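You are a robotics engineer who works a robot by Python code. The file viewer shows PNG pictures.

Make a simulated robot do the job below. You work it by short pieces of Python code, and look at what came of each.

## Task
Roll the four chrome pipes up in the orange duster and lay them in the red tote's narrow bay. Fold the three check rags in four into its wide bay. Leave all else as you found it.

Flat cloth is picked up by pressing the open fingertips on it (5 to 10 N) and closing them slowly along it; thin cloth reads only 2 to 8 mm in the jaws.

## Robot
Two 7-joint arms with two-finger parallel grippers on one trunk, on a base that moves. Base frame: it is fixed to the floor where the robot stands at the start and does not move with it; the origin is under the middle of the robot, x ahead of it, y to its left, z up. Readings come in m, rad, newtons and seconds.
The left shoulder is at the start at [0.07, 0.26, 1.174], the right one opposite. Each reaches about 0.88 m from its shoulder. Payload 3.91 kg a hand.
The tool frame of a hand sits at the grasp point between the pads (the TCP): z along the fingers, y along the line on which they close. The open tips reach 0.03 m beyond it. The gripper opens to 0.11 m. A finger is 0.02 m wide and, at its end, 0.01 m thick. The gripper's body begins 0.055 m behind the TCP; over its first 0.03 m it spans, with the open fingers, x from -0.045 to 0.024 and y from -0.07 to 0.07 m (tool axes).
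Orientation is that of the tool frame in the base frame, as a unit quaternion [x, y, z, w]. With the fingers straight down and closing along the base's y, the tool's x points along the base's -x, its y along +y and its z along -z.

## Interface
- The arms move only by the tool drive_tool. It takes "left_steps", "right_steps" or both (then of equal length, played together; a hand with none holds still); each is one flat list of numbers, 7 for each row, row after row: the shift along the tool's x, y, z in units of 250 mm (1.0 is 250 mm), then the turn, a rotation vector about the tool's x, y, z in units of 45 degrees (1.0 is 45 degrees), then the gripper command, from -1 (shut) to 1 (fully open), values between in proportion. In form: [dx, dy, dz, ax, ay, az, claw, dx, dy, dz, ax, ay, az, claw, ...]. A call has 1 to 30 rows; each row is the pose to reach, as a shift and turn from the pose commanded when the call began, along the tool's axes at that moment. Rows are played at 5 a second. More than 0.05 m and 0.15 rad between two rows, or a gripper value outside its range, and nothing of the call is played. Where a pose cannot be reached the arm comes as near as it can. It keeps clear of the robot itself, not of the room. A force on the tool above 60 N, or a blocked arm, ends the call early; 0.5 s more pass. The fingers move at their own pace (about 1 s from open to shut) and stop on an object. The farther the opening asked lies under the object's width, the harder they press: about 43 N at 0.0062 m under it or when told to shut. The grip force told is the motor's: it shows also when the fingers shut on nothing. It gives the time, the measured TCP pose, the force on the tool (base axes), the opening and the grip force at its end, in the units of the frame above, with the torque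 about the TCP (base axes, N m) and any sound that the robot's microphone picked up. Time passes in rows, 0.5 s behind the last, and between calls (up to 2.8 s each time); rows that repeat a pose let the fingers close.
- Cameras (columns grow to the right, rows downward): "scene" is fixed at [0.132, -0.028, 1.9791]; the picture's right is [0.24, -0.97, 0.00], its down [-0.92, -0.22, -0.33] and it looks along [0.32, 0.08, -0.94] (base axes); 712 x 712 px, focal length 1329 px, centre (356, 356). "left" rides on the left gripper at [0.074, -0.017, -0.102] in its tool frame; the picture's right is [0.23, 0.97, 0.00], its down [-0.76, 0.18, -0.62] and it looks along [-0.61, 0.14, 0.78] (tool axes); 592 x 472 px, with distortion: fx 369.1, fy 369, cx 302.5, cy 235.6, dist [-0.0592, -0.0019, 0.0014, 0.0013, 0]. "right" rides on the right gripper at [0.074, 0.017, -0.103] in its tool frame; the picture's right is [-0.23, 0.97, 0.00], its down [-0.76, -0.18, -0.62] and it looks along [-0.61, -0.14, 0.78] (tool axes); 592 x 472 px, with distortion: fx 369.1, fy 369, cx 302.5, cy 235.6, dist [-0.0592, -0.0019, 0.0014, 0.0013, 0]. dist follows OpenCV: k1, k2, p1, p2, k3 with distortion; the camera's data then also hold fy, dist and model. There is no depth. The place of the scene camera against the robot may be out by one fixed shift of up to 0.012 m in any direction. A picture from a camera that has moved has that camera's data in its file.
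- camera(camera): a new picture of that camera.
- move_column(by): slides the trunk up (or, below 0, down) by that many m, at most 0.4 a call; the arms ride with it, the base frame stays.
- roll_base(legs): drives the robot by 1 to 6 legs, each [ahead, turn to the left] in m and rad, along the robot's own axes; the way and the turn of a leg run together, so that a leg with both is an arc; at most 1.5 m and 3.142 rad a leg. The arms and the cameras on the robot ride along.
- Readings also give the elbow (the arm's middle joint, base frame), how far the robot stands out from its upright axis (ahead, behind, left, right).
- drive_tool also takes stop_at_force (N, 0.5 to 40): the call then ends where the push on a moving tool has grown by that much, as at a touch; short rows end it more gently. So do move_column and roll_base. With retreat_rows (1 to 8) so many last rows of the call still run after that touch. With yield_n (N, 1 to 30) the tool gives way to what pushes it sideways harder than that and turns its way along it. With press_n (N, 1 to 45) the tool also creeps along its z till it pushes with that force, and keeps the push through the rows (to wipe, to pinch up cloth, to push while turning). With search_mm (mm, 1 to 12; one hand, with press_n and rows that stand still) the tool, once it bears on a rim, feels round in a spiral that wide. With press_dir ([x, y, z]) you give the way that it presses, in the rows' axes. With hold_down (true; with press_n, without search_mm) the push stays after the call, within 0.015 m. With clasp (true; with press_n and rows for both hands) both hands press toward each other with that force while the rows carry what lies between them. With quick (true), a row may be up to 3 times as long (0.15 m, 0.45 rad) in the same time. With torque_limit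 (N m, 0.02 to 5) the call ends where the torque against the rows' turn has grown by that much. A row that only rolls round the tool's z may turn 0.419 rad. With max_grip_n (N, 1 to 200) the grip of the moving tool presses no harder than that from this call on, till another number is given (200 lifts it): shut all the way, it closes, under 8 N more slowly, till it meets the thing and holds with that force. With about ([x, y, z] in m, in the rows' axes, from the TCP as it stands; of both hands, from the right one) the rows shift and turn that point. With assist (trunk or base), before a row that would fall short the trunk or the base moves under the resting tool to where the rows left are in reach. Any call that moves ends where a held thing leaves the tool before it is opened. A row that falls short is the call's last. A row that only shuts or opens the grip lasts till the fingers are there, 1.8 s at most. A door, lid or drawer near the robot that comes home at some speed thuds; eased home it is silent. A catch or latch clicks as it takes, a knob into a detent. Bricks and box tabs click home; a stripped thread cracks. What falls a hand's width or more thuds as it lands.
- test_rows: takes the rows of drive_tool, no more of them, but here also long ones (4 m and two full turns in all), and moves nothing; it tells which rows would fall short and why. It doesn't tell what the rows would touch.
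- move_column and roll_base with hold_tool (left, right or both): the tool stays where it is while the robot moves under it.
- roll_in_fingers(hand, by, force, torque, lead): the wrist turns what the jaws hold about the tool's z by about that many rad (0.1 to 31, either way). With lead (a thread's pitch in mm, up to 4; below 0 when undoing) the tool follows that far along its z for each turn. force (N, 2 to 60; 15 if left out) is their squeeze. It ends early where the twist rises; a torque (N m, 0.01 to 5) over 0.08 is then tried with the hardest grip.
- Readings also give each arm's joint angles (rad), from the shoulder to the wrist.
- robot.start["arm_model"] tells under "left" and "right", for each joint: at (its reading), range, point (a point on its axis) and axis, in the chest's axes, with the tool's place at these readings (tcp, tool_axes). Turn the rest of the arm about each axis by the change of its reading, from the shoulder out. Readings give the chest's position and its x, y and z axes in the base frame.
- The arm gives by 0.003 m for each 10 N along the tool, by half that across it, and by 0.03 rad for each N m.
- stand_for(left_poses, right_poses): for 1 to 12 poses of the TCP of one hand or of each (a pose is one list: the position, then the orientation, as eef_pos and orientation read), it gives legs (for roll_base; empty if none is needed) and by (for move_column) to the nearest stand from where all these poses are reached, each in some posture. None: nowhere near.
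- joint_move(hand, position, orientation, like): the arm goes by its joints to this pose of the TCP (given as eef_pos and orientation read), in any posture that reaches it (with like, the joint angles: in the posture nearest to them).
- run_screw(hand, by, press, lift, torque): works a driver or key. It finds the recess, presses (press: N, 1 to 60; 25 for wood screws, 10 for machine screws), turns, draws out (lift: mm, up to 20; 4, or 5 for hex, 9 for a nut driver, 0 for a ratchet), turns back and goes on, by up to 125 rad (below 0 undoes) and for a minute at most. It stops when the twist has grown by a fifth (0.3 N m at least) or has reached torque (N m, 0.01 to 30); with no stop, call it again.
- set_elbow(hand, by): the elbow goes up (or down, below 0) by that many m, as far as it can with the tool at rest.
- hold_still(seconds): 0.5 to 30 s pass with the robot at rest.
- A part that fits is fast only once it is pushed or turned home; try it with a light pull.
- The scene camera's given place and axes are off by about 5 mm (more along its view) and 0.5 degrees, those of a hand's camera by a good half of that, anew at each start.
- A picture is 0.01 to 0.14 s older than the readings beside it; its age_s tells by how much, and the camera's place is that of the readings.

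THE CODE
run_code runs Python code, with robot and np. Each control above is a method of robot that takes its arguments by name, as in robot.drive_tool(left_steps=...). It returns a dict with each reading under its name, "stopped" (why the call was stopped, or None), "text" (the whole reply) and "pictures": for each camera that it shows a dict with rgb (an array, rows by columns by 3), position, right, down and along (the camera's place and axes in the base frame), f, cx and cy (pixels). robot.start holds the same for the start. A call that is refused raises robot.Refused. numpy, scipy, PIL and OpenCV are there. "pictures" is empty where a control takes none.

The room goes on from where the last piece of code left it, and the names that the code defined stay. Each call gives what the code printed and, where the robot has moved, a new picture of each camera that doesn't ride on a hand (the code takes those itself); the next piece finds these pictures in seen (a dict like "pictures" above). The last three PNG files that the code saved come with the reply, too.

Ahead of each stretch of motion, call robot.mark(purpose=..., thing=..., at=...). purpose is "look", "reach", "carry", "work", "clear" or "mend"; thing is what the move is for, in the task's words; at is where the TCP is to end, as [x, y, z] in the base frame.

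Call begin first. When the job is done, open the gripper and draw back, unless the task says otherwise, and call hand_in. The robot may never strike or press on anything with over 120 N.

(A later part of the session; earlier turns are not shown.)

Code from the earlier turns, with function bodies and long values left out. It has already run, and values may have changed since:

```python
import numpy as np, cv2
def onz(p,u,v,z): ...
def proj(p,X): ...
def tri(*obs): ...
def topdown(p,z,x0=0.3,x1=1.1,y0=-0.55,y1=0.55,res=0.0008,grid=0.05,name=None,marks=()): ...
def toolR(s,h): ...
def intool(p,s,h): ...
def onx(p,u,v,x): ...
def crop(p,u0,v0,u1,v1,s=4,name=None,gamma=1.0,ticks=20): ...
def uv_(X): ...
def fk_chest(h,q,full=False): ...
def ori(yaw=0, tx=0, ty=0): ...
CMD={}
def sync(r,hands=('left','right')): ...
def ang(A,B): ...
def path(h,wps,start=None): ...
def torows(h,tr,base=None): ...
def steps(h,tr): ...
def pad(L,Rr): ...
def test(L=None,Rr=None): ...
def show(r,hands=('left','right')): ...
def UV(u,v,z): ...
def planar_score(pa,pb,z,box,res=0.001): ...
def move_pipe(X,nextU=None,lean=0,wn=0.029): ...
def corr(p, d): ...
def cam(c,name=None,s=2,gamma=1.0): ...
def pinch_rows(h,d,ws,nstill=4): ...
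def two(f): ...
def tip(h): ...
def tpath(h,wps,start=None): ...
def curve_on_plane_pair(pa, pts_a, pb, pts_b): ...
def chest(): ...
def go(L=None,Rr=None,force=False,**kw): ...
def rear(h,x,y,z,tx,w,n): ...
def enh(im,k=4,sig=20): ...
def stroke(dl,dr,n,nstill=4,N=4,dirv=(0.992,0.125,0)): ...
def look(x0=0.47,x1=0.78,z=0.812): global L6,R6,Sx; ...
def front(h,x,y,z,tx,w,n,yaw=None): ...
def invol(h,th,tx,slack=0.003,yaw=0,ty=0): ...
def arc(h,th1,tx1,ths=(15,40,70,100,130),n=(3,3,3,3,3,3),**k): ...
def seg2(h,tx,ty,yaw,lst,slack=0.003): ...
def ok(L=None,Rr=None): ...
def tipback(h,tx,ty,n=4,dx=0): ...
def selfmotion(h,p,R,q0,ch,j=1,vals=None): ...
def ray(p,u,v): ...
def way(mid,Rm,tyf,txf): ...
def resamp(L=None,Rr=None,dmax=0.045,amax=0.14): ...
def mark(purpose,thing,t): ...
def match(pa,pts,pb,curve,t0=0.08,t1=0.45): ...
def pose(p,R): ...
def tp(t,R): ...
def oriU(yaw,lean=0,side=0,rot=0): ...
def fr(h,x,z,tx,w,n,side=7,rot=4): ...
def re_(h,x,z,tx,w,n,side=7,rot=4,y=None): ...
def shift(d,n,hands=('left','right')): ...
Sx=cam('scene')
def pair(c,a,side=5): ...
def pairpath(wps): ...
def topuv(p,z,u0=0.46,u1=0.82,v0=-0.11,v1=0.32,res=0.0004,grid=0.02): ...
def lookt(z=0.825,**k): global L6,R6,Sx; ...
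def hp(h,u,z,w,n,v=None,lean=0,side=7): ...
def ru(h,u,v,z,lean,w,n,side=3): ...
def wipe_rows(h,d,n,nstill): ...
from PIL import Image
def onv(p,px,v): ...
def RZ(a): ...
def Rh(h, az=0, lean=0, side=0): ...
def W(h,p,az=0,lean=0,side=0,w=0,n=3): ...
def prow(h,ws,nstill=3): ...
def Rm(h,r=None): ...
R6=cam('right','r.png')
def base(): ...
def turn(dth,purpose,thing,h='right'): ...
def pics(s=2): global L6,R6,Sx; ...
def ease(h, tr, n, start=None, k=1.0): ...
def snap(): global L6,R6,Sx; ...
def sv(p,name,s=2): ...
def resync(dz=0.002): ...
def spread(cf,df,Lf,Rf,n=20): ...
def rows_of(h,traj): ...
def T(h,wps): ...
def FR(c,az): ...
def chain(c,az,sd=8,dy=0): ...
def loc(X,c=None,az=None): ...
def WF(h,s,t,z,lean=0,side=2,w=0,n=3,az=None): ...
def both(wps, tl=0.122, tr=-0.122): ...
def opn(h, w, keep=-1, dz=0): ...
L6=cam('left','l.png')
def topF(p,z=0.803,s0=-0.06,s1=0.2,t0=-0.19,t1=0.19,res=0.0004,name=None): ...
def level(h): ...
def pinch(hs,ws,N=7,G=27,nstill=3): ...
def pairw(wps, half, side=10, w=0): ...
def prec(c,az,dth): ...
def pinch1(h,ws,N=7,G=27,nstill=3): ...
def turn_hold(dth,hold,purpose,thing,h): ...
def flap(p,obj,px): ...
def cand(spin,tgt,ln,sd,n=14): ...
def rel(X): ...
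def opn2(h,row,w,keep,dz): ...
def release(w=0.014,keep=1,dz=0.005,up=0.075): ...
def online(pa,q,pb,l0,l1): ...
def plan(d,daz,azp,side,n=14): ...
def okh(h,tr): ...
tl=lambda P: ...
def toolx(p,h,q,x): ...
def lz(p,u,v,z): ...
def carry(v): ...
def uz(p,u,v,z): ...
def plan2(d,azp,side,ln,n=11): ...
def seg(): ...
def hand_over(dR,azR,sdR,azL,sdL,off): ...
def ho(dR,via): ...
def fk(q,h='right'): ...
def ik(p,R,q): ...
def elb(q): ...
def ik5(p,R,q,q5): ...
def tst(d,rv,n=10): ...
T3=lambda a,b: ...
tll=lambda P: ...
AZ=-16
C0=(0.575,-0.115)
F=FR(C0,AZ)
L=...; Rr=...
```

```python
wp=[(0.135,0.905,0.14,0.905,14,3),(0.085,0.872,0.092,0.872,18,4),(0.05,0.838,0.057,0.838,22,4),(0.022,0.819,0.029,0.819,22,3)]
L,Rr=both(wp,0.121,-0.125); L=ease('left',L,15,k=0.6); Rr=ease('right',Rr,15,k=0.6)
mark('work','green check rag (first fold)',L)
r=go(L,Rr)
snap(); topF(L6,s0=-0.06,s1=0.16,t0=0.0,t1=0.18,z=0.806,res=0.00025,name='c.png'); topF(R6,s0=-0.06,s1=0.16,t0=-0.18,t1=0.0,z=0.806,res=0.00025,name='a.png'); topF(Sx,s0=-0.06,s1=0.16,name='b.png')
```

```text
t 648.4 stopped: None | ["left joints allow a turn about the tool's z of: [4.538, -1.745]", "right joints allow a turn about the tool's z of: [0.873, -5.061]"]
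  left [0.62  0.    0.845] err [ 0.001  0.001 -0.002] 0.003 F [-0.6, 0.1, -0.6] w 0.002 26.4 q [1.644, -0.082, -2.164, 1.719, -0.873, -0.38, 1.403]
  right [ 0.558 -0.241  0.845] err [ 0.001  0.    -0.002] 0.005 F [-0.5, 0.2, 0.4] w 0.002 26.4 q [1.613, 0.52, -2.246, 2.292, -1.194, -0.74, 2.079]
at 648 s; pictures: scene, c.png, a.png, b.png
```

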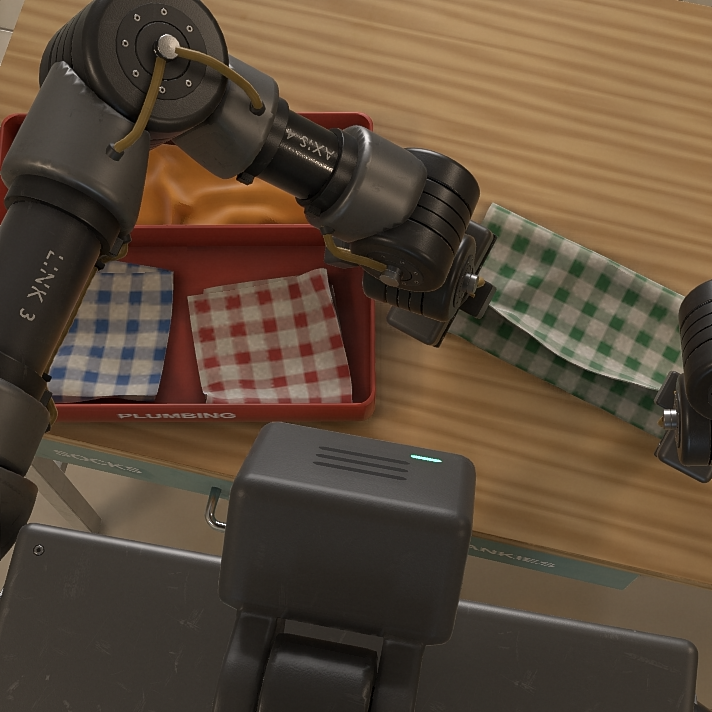

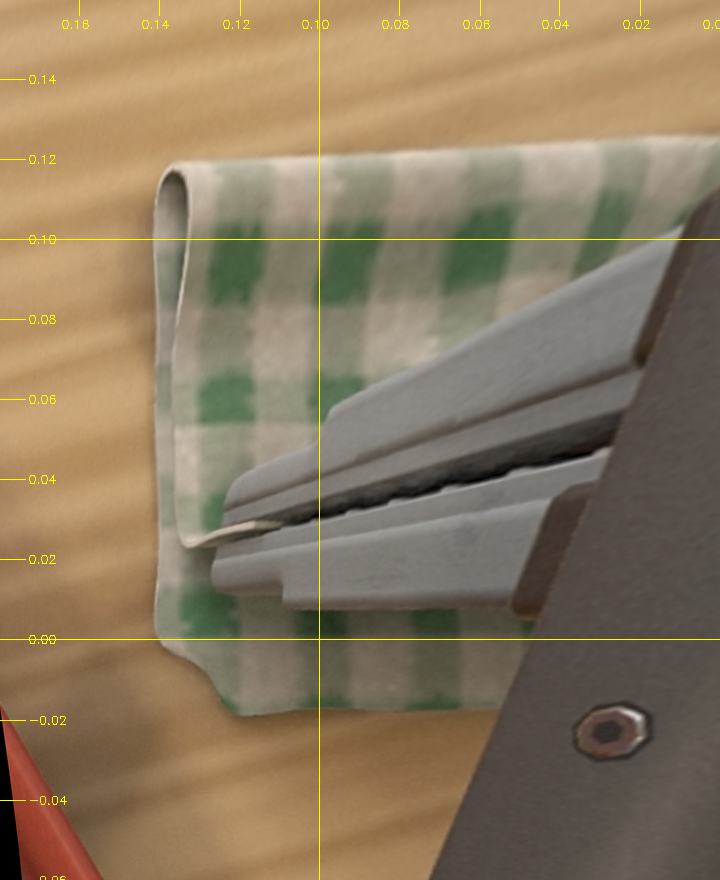

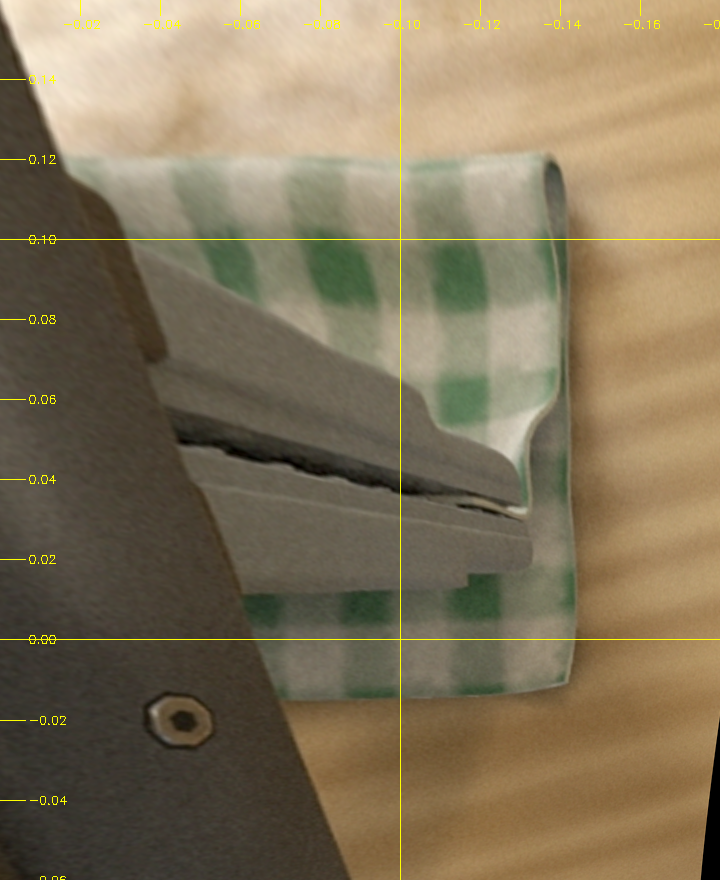

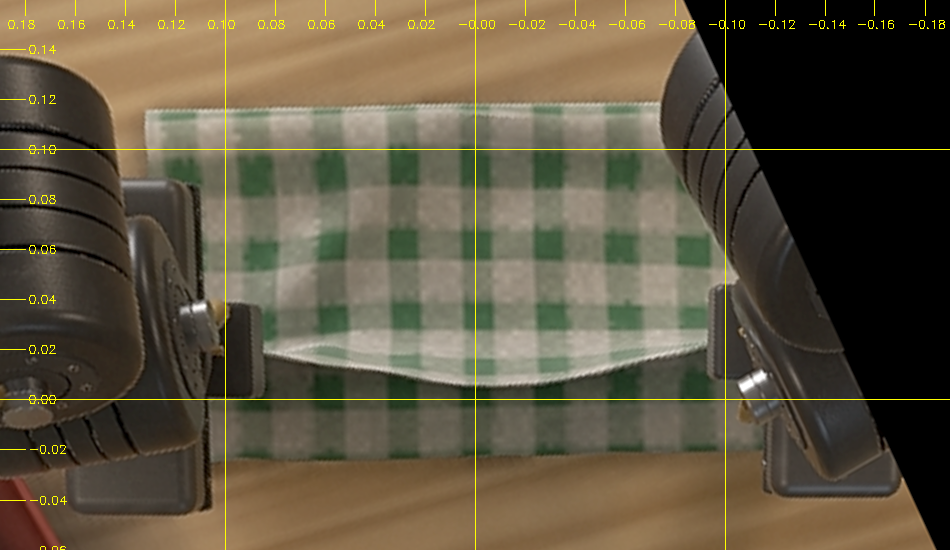

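```python
L,Rr=both([(0.017,0.817,0.026,0.817,22,1),(0.013,0.816,0.024,0.816,22,1)],0.121,-0.125)
for h,tr in (('left',L),('right',Rr)):
    o=opn2(h,tr[-1],0.018,1,0.006); p,R,_=o
    tr+=[o,o]+[(p+[0,0,0.07*x],R,0.018) for x in (0.15,0.4,0.7,1.0)]
mark('clear','green check rag (first fold)',L)
r=go(L,Rr)
snap(); topF(L6,s0=-0.06,s1=0.16,z=0.806,name='c.png'); topF(R6,s0=-0.06,s1=0.16,z=0.806,name='a.png'); topF(Sx,s0=-0.06,s1=0.16,name='b.png')
```

```text
t 650.4 stopped: None | ["left joints allow a turn about the tool's z of: [4.712, -1.571]", "right joints allow a turn about the tool's z of: [0.698, -5.236]"]
  left [0.602 0.005 0.915] err [-0.     0.001 -0.002] 0.006 F [-0.6, 0.3, -0.8] w 0.018 0.1 q [1.798, -0.056, -2.075, 1.892, -0.976, -0.326, 1.546]
  right [ 0.545 -0.238  0.915] err [ 0.    -0.    -0.002] 0.004 F [-0.4, -0.1, 0.0] w 0.018 0.0 q [1.815, 0.468, -2.239, 2.484, -1.278, -0.602, 2.306]
at 650 s; pictures: scene, c.png, a.png, b.png
```

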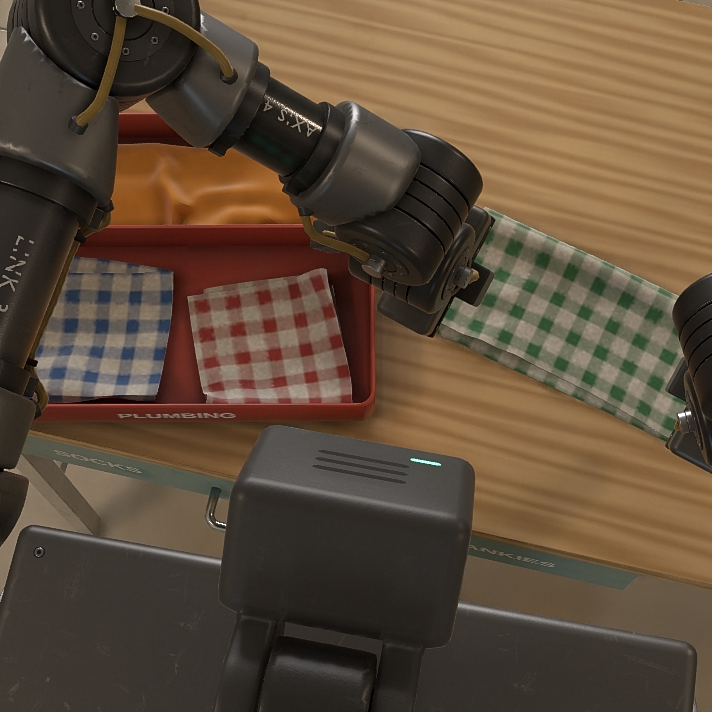

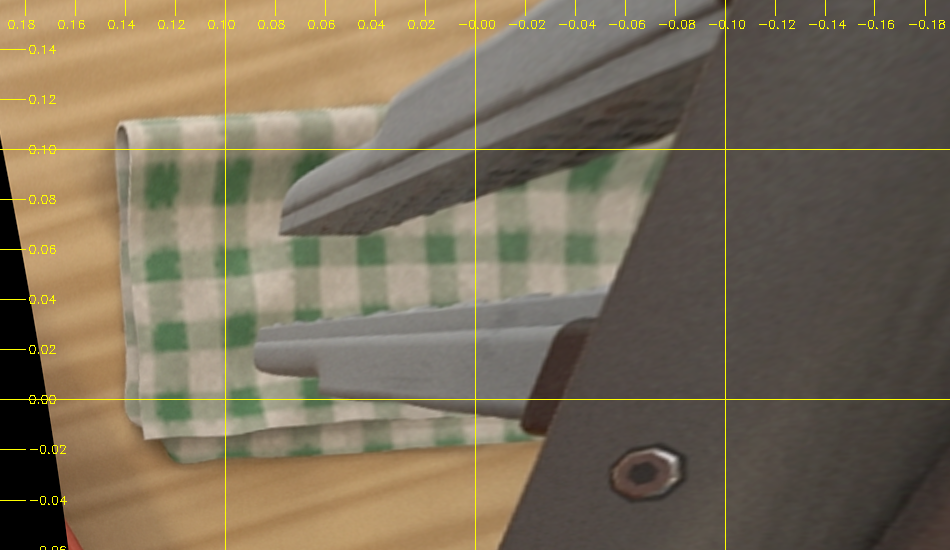

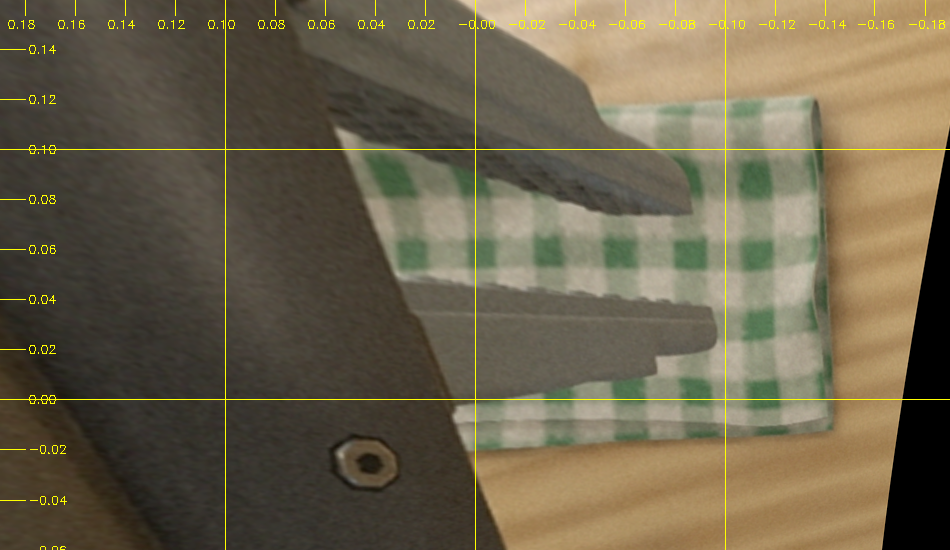

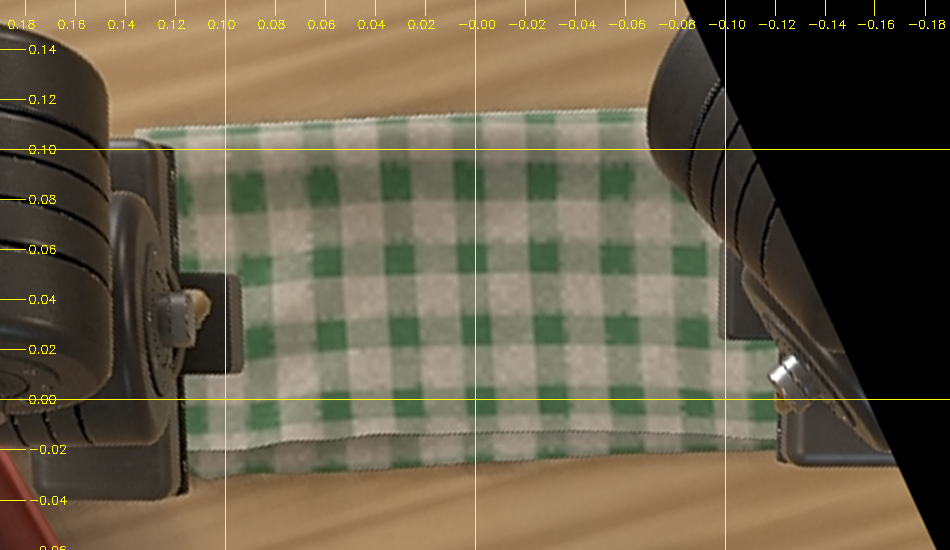

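```python
c0=F(-0.019,-0.004,0); C0=(c0[0],c0[1]); AZ=-13.7; F=FR(C0,AZ); print(C0)
sL,sR,tm=0.032,0.114,0.007
L=tpath('left',[WF('left',0.03,0.06,0.875,8,8,0.04,8,az=AZ+50),WF('left',sL,tm,0.85,0,10,0.052,7,az=AZ+90)]); Rr=tpath('right',[WF('right',0.095,-0.075,0.88,10,6,0.04,8,az=AZ+50),WF('right',sR,tm,0.85,0,10,0.052,7,az=AZ+90)])
L=ease('left',L,16,k=0.25); Rr=ease('right',Rr,16,k=0.25)
print(steps('left',L),steps('right',Rr),[round(float(np.linalg.norm(a[0]-b[0])),3) for a,b in zip(L,Rr)])
mark('reach','green check rag (mid-line, second fold)',L)
r=go(L,Rr)
snap(); topF(L6,s0=-0.04,s1=0.18,z=0.804,name='c.png'); topF(R6,s0=-0.04,s1=0.18,z=0.806,name='a.png')
```

```text
(np.float64(0.5556334783539039), np.float64(-0.1136079370232303))
(np.float64(0.0105), np.float64(0.142)) (np.float64(0.0171), np.float64(0.148)) [0.242, 0.235, 0.225, 0.214, 0.202, 0.189, 0.175, 0.162, 0.149, 0.133, 0.117, 0.104, 0.096, 0.093, 0.092, 0.092]
t 654.3 stopped: None | ["left joints allow a turn about the tool's z of: [6.109, 0.0]", "right joints allow a turn about the tool's z of: [3.142, -3.142]"]
  left [ 0.583 -0.112  0.877] err [-0.     0.001 -0.003] 0.003 F [-0.6, 0.4, -0.8] w 0.052 0.0 q [1.55, -0.349, -1.859, 1.346, -1.262, -0.133, 2.967]
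  right [ 0.673 -0.135  0.878] err [-0.     0.    -0.002] 0.002 F [-0.5, 0.1, 0.2] w 0.0526 0.0 q [1.716, 0.265, -2.18, 1.471, -1.023, 0.365, -0.052]
at 654 s; pictures: scene, c.png, a.png
```

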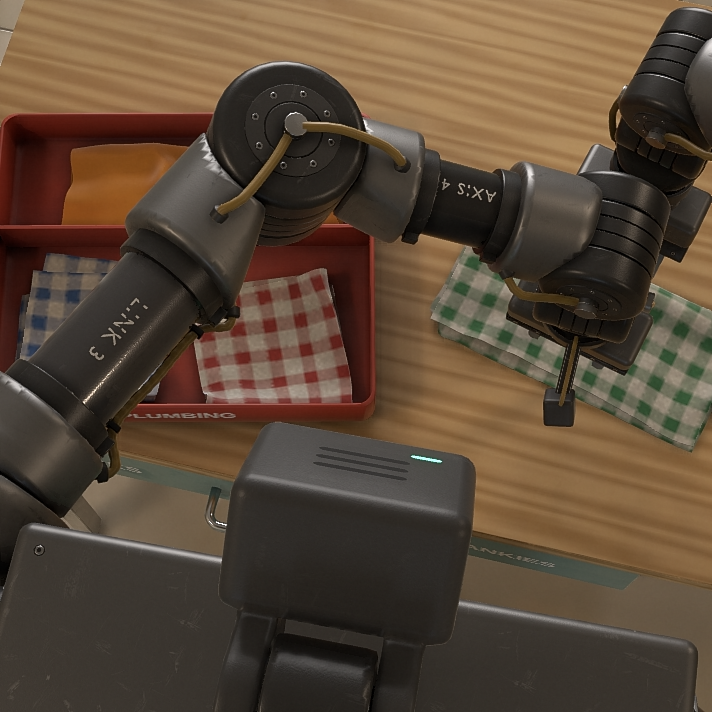

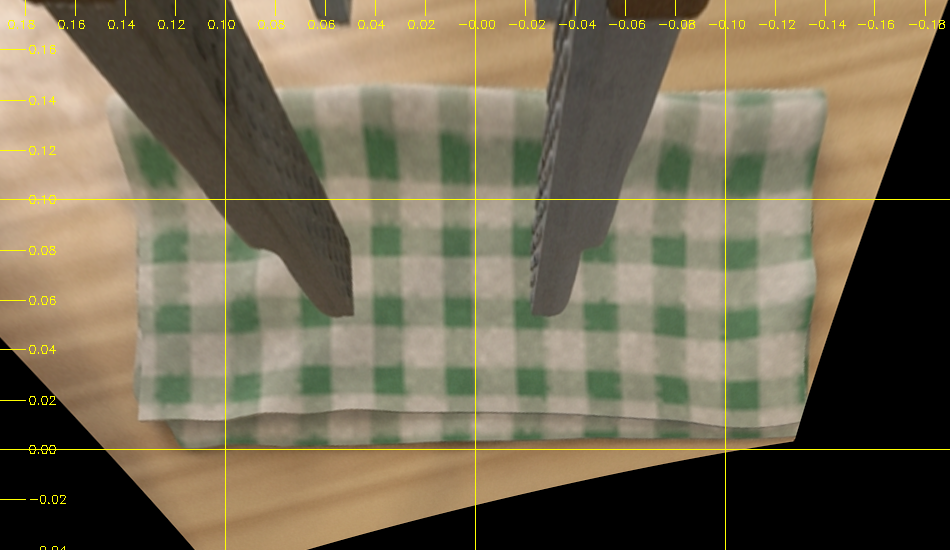

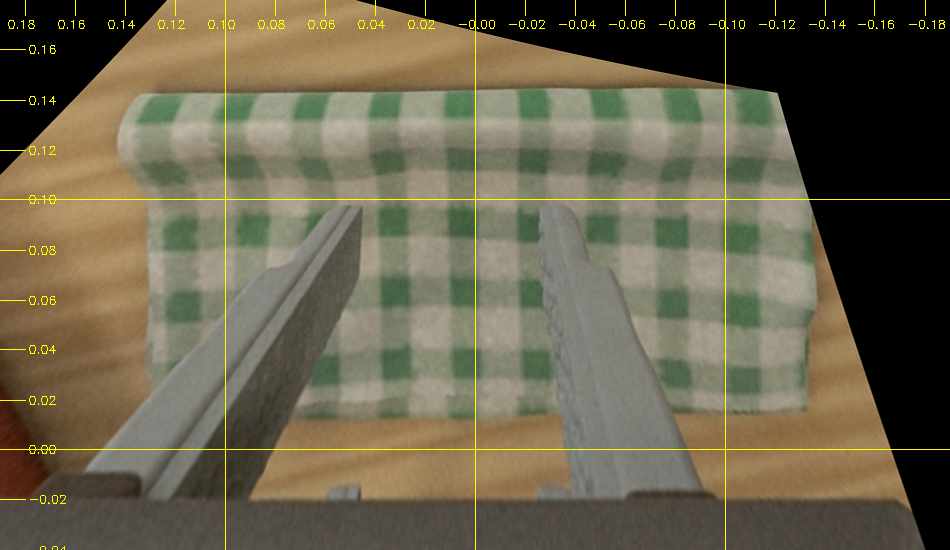

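```python
sL,sR,tm=0.036,0.117,0.006
L=ease('left',tpath('left',[WF('left',sL,tm,0.8085,0,10,0.052,4,az=AZ+90)]),5,k=0.7); Rr=ease('right',tpath('right',[WF('right',sR,tm,0.8085,0,10,0.052,4,az=AZ+90)]),5,k=0.7)
mark('reach','green check rag (mid-line, second fold)',L)
r=go(L,Rr)
mark('work','green check rag (pinch the mid-line)',L)
r=pinch(('left','right'),(0.044,0.036,0.028,0.02,0.012,0,0),N=12)
snap(); crop(L6,140,40,480,280,3,'c.png',0.7); crop(R6,140,40,480,280,3,'a.png',0.7); topF(Sx,s0=-0.04,s1=0.18,name='b.png')
```

```text
t 656.4 stopped: None | ["left joints allow a turn about the tool's z of: [5.934, -0.175]", "right joints allow a turn about the tool's z of: [3.316, -2.967]"]
  left [ 0.587 -0.114  0.835] err [-0.     0.001 -0.003] 0.004 F [-0.9, 0.2, -0.7] w 0.052 0.0 q [1.436, -0.36, -1.873, 1.241, -1.243, -0.208, 2.873]
  right [ 0.676 -0.137  0.836] err [ 0.001  0.    -0.002] 0.002 F [-0.6, 0.0, 0.1] w 0.0526 0.0 q [1.632, 0.244, -2.206, 1.388, -0.984, 0.339, -0.094]
t 660.9 stopped: None | ["left joints allow a turn about the tool's z of: [5.934, -0.175]", "right joints allow a turn about the tool's z of: [3.316, -2.967]"]
  left [ 0.587 -0.115  0.834] err [ 0.    -0.    -0.004] 0.006 F [-0.1, -1.3, 12.1] w 0.0047 27.3 q [1.429, -0.365, -1.874, 1.22, -1.239, -0.209, 2.854]
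  right [ 0.674 -0.135  0.835] err [-0.002  0.002 -0.004] 0.007 F [-0.9, 0.4, 13.4] w 0.0077 25.4 q [1.623, 0.244, -2.201, 1.386, -0.983, 0.33, -0.099]
at 661 s; pictures: scene, c.png, a.png, b.png
```

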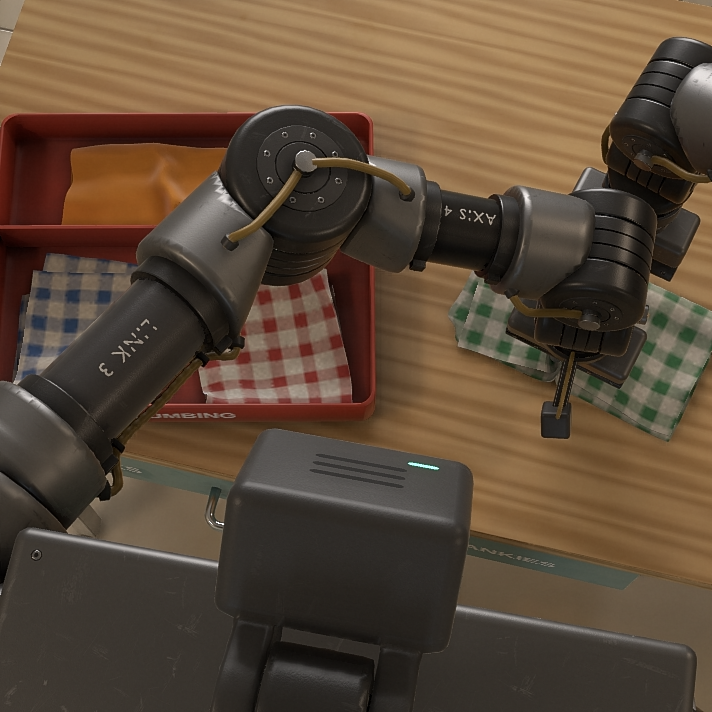

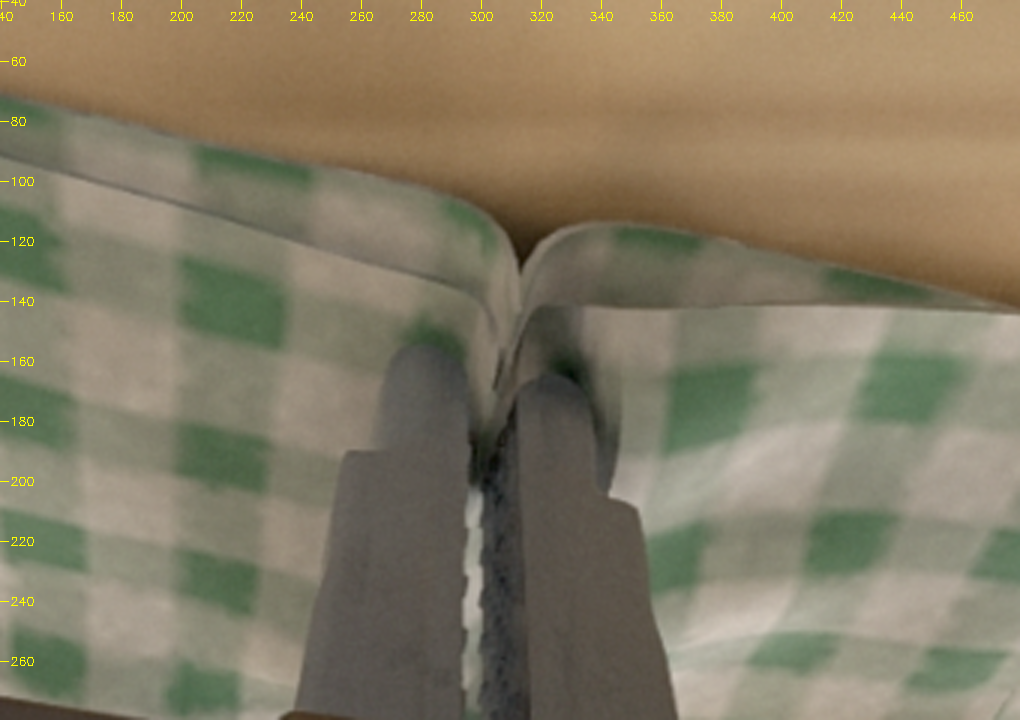

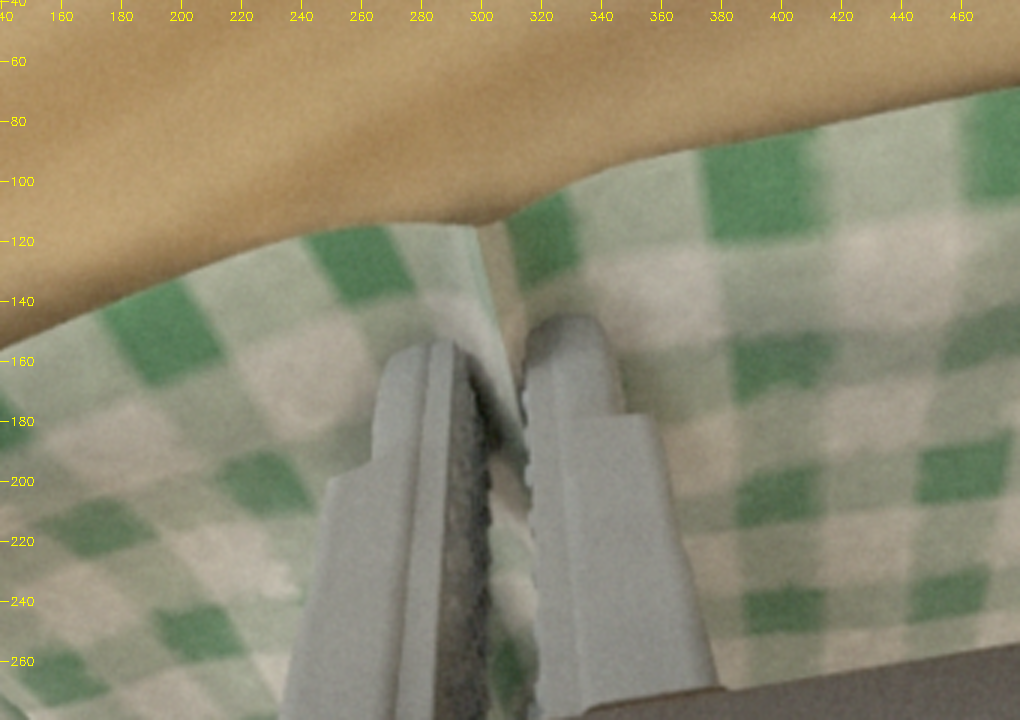

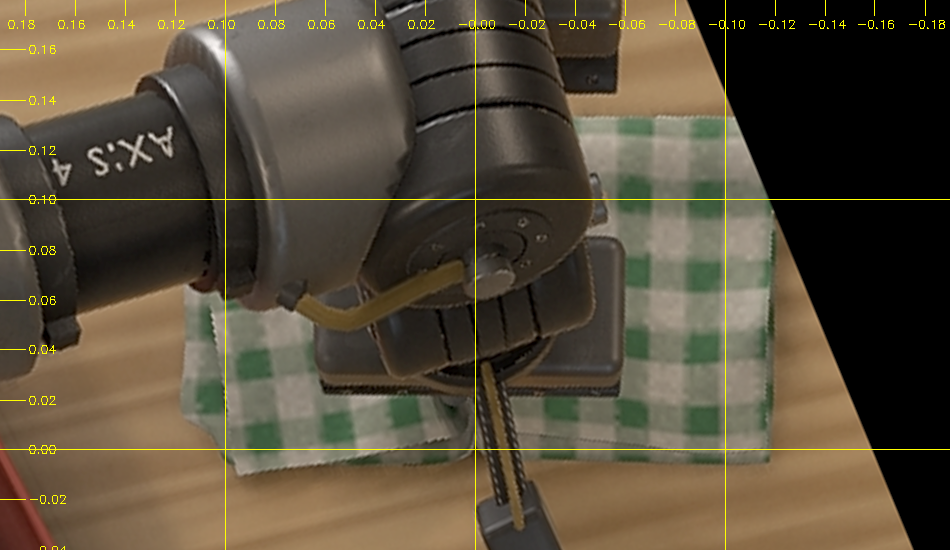

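```python
a,b=tip('left'),tip('right'); c0=(a+b)/2; HF=np.linalg.norm((a-b)[:2])/2; d=a-b; az0=np.degrees(np.arctan2(d[1],d[0]))-90; print(HF,az0)
L,Rr=pairw([(c0+[0,0,0.005],az0,0,2),(c0+[0,0,0.035],az0-1,0,3),(c0+[0.008,0.004,0.15],az0-9,0,7)],HF+0.0005)
print(steps('left',L),ok(L,Rr)[1][:300])
mark('work','green check rag (second fold)',L)
r=go(L,Rr,max_grip_n=27); resync()
snap(); crop(L6,100,0,500,300,3,'c.png',0.7); crop(R6,100,0,500,300,3,'a.png',0.7)
```

```text
0.03921714677015402 77.36382575741837
(np.float64(0.0166), np.float64(0.02)) every row is in reach
t 663.8 stopped: None | ["left joints allow a turn about the tool's z of: [2.443, -0.175]", "right joints allow a turn about the tool's z of: [2.967, -3.316]"]
  left [ 0.599 -0.104  0.978] err [ 0.002  0.001 -0.006] 0.006 F [0.0, -0.2, -0.6] w 0.0047 27.1 q [1.775, -0.293, -1.772, 1.426, -1.29, 0.068, 2.864]
  right [ 0.681 -0.138  0.978] err [ 0.001 -0.001 -0.006] 0.004 F [-0.8, 1.1, 0.3] w 0.0034 25.5 q [1.88, 0.318, -2.089, 1.524, -1.152, 0.489, 0.075]
OFF ['left']
at 666 s; pictures: scene, c.png, a.png
```

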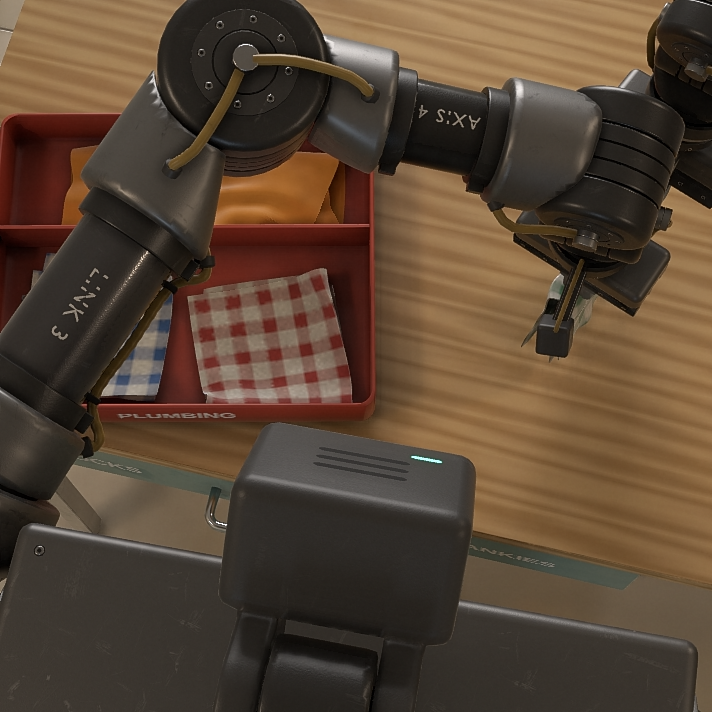

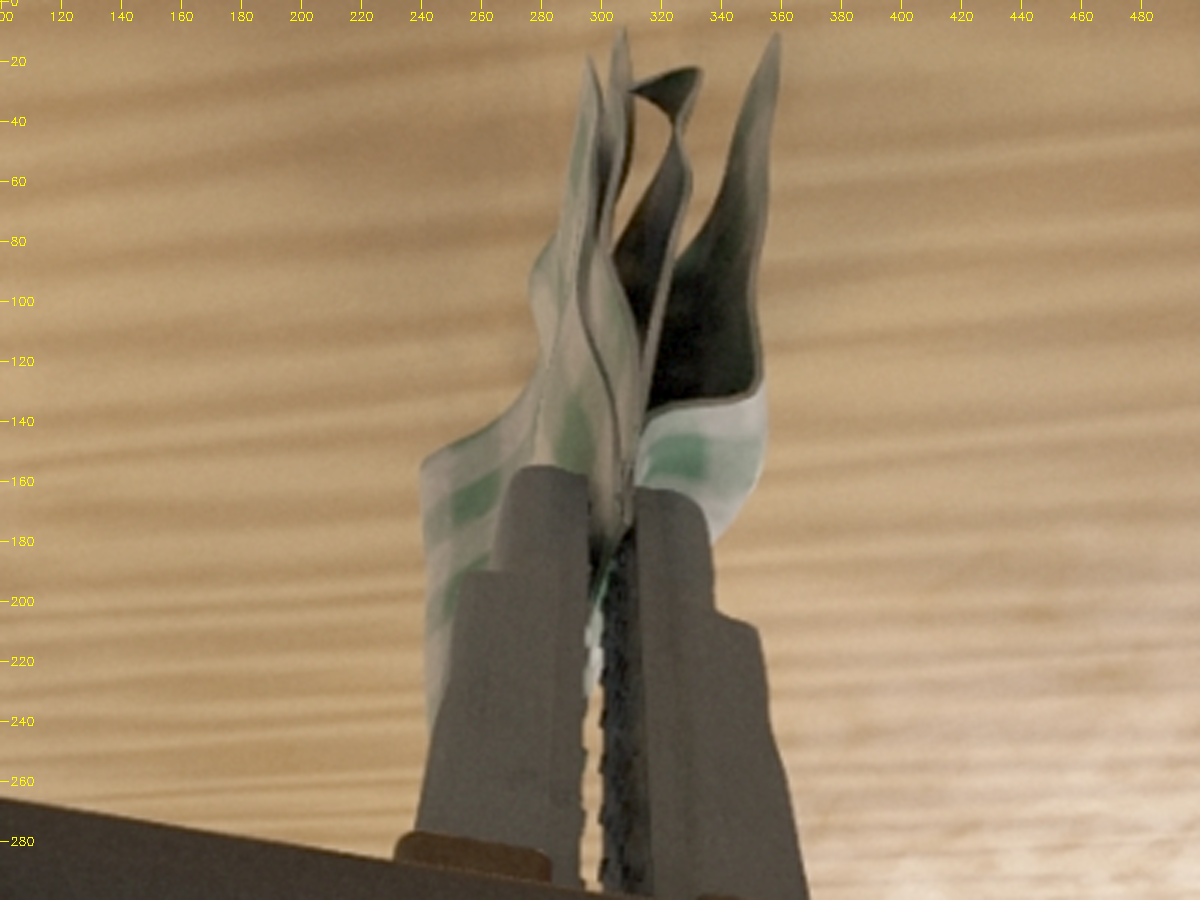

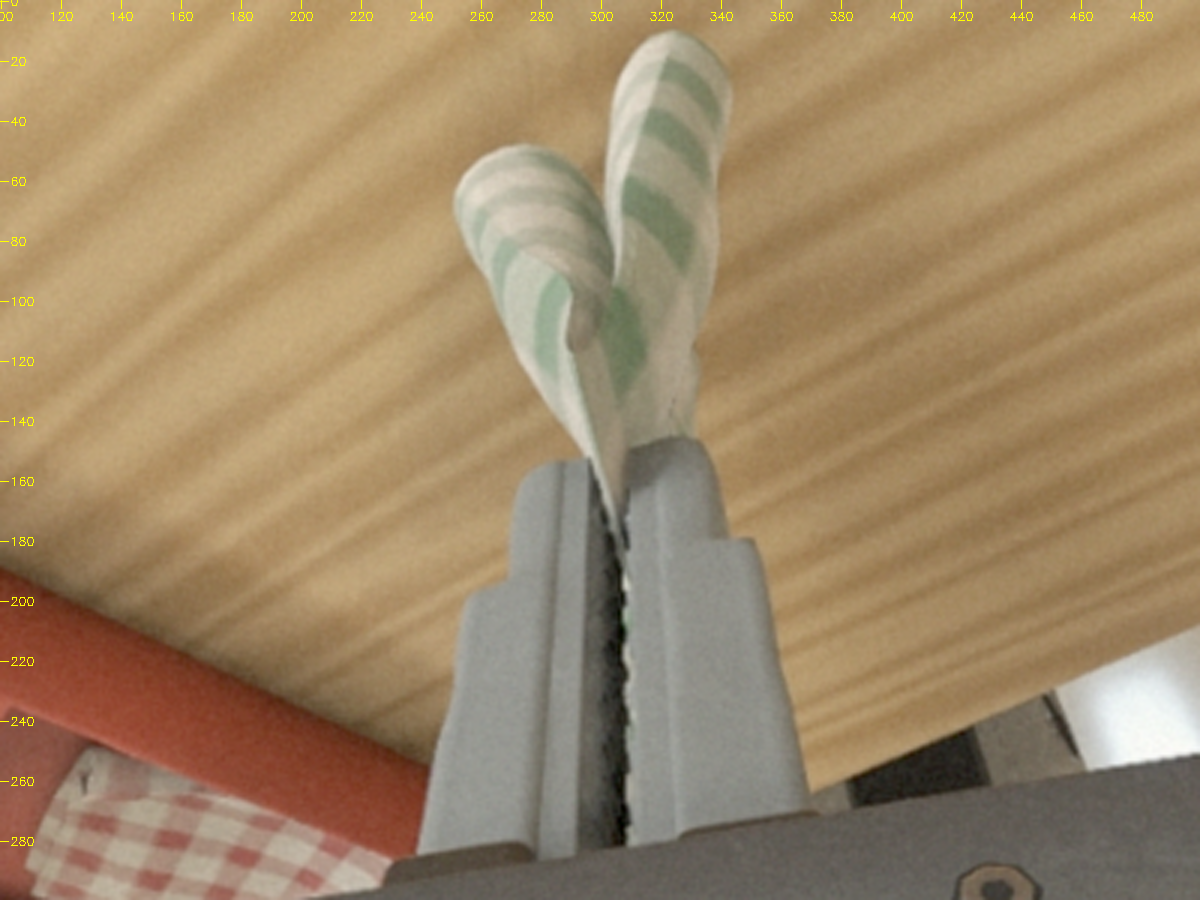

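```python
print(CMD)
snap()
```

```text
{'left': [array([ 0.599, -0.104,  0.98 ]), array([[-0.917,  0.367,  0.156],
       [ 0.361,  0.93 , -0.064],
       [-0.169, -0.002, -0.986]]), 0], 'right': [array([ 0.681, -0.138,  0.98 ]), array([[ 0.914, -0.371, -0.164],
       [-0.365, -0.929,  0.066],
       [-0.177, -0.001, -0.984]]), 0]}
at 666 s; pictures: none, as the robot has not moved
```

```python
Image.fromarray(np.hstack([L6['rgb'],R6['rgb']])).save('hands.png')
Image.fromarray(Sx['rgb']).resize((1068,1068),Image.BICUBIC).save('scene.png')
print(tip('left'),tip('right'),uv_(tip('left')),uv_(tip('right')))
```

```text
[ 0.603 -0.106  0.951] [ 0.676 -0.136  0.951] [ 0.561 -0.247  0.951] [ 0.624 -0.294  0.951]
at 666 s; pictures: hands.png, scene.png
```

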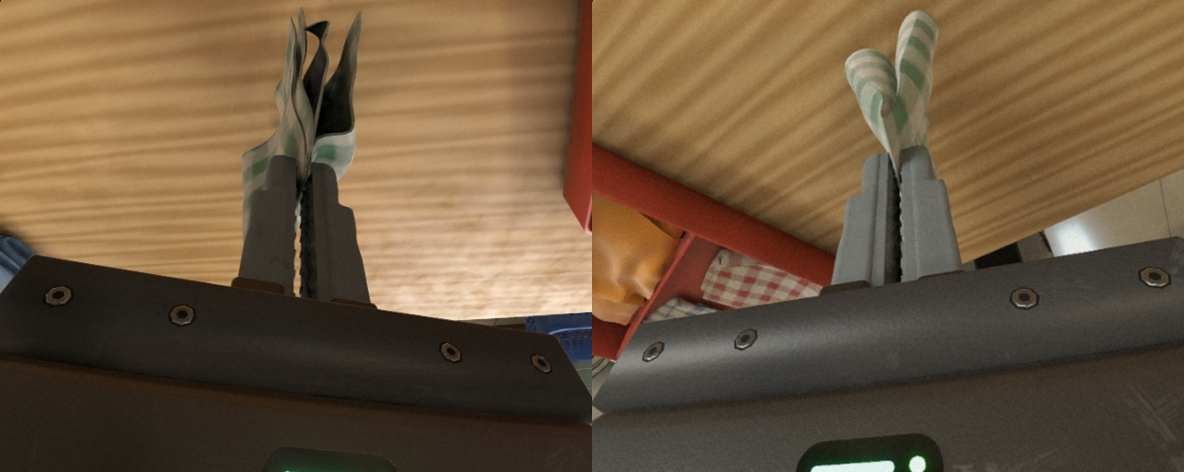

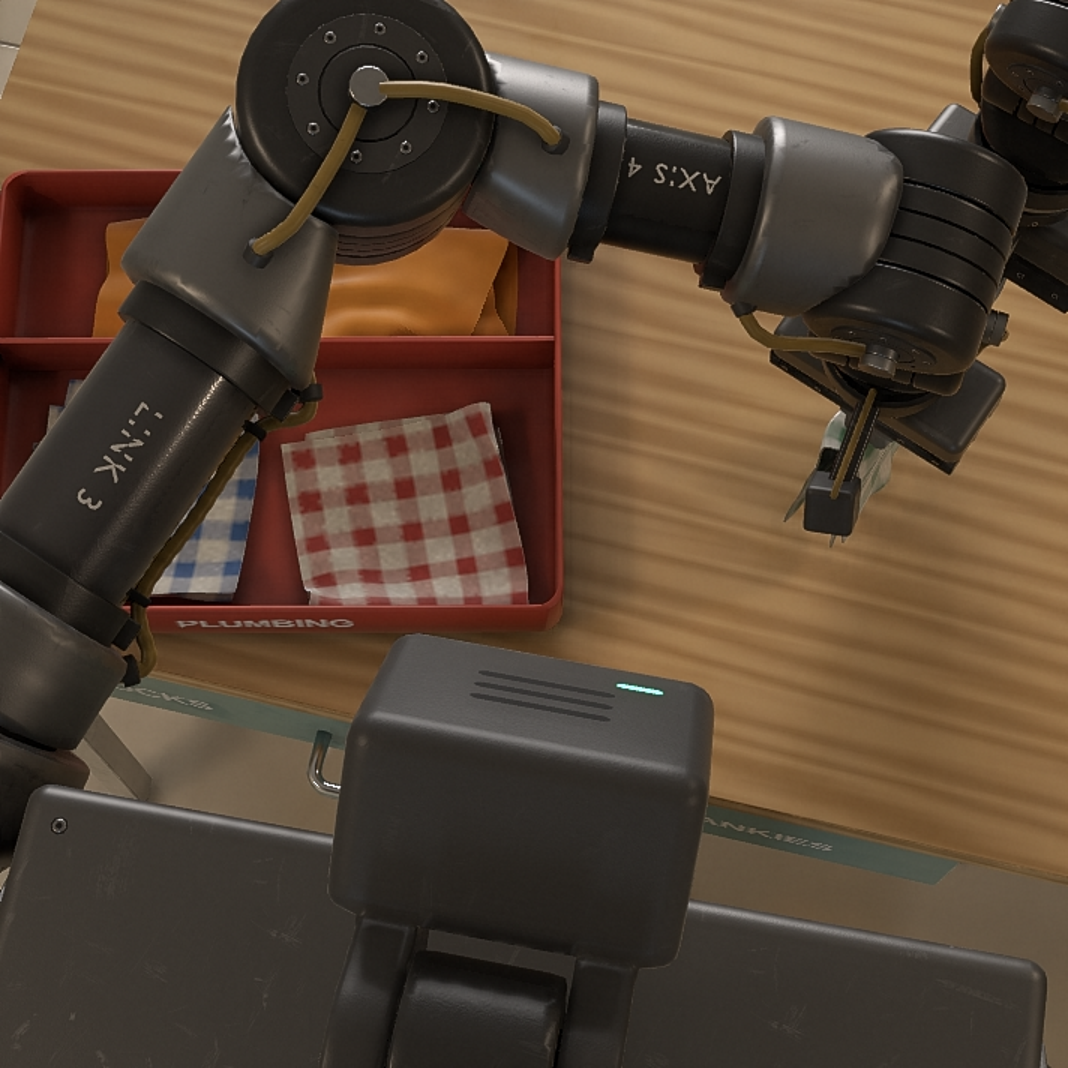

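```python
a,b=tip('left'),tip('right'); HF=np.linalg.norm((a-b)[:2])/2; vv=0.088
A,B=carry(vv)
A=[((0.68,-0.03,0.989),45,5,7),(UV(0.712,vv,0.984),14.5,12,8)]
L,Rr=pairw(A,HF+0.001)
L,Rr=ease('left',L,17,k=0.6),ease('right',Rr,17,k=0.6)
print(HF,steps('left',L),steps('right',Rr)); print(ok(L,Rr))
mark('carry','green check rag',L)
r=go(L,Rr)
snap()
Image.fromarray(np.hstack([L6['rgb'],R6['rgb']])).save('hands.png')
```

```text
0.0394575343799401 (np.float64(0.0468), np.float64(0.086)) (np.float64(0.0424), np.float64(0.086))
(True, 'every row is in reach')
t 670.3 stopped: None | ["left joints allow a turn about the tool's z of: [4.363, -1.571]", "right joints allow a turn about the tool's z of: [0.0, 0.0]"]
  left [0.653 0.297 1.011] err [-0.001 -0.    -0.002] 0.003 F [-0.5, -2.1, -1.0] w 0.0045 26.6 q [1.972, 0.716, -2.039, 1.916, -1.072, 0.047, 1.36]
  right [0.676 0.209 1.009] err [ 0.001 -0.001 -0.004] 0.003 F [-0.6, 1.6, -0.1] w 0.0034 25.6 q [1.759, -0.408, -1.787, 0.848, -1.206, 0.218, 1.121]
at 672 s; pictures: scene, hands.png
```

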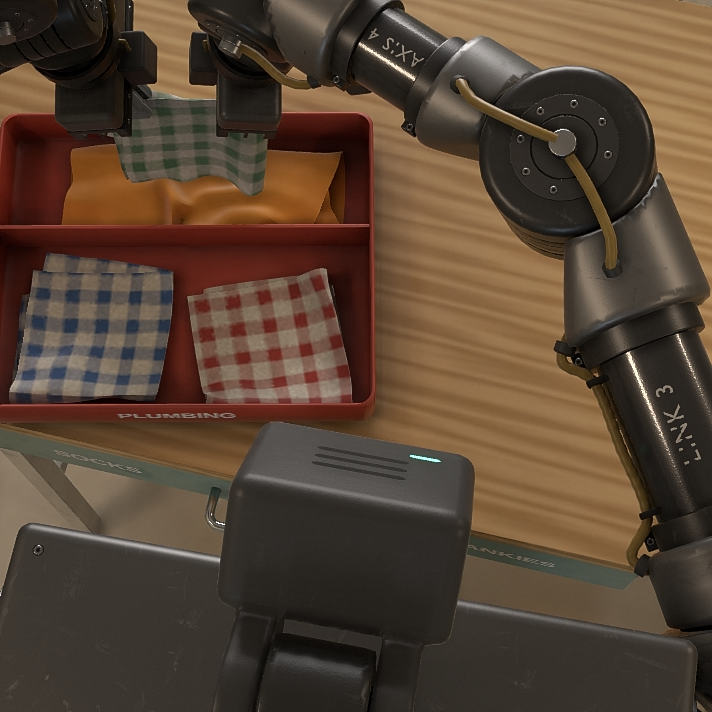

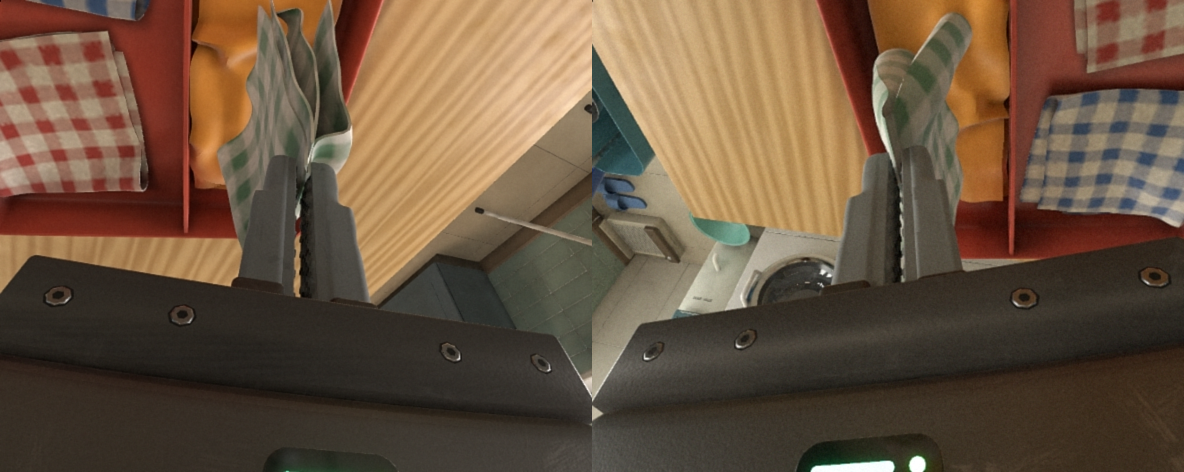

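```python
a=crop(Sx,80,70,300,240,5,'a.png')
b=np.hstack([crop(L6,200,0,380,200,3),crop(R6,240,0,420,200,3)]);Image.fromarray(b).save('b.png')
for (u,v) in [(100,225),(300,225),(100,405),(300,403)]:
    print(uv_(uz(Sx,u,v,0.847)))
for (u,v) in [(190,296),(325,269),(352,400),(207,400),(172,271),(45,255),(157,398),(10,400)]:
    print((u,v),uv_(uz(Sx,u,v,0.812)))
```

```text
[0.676 0.02  0.847]
[ 0.632 -0.161  0.847]
[0.502 0.052 0.847]
[ 0.461 -0.123  0.847]
(190, 296) [ 0.6   -0.047  0.812]
(325, 269) [ 0.597 -0.177  0.812]
(352, 400) [ 0.464 -0.171  0.812]
(207, 400) [ 0.496 -0.04   0.812]
(172, 271) [ 0.63  -0.034  0.812]
(45, 255) [0.676 0.08  0.812]
(157, 398) [0.509 0.004 0.812]
(10, 400) [0.539 0.135 0.812]
at 672 s; pictures: a.png, b.png
```

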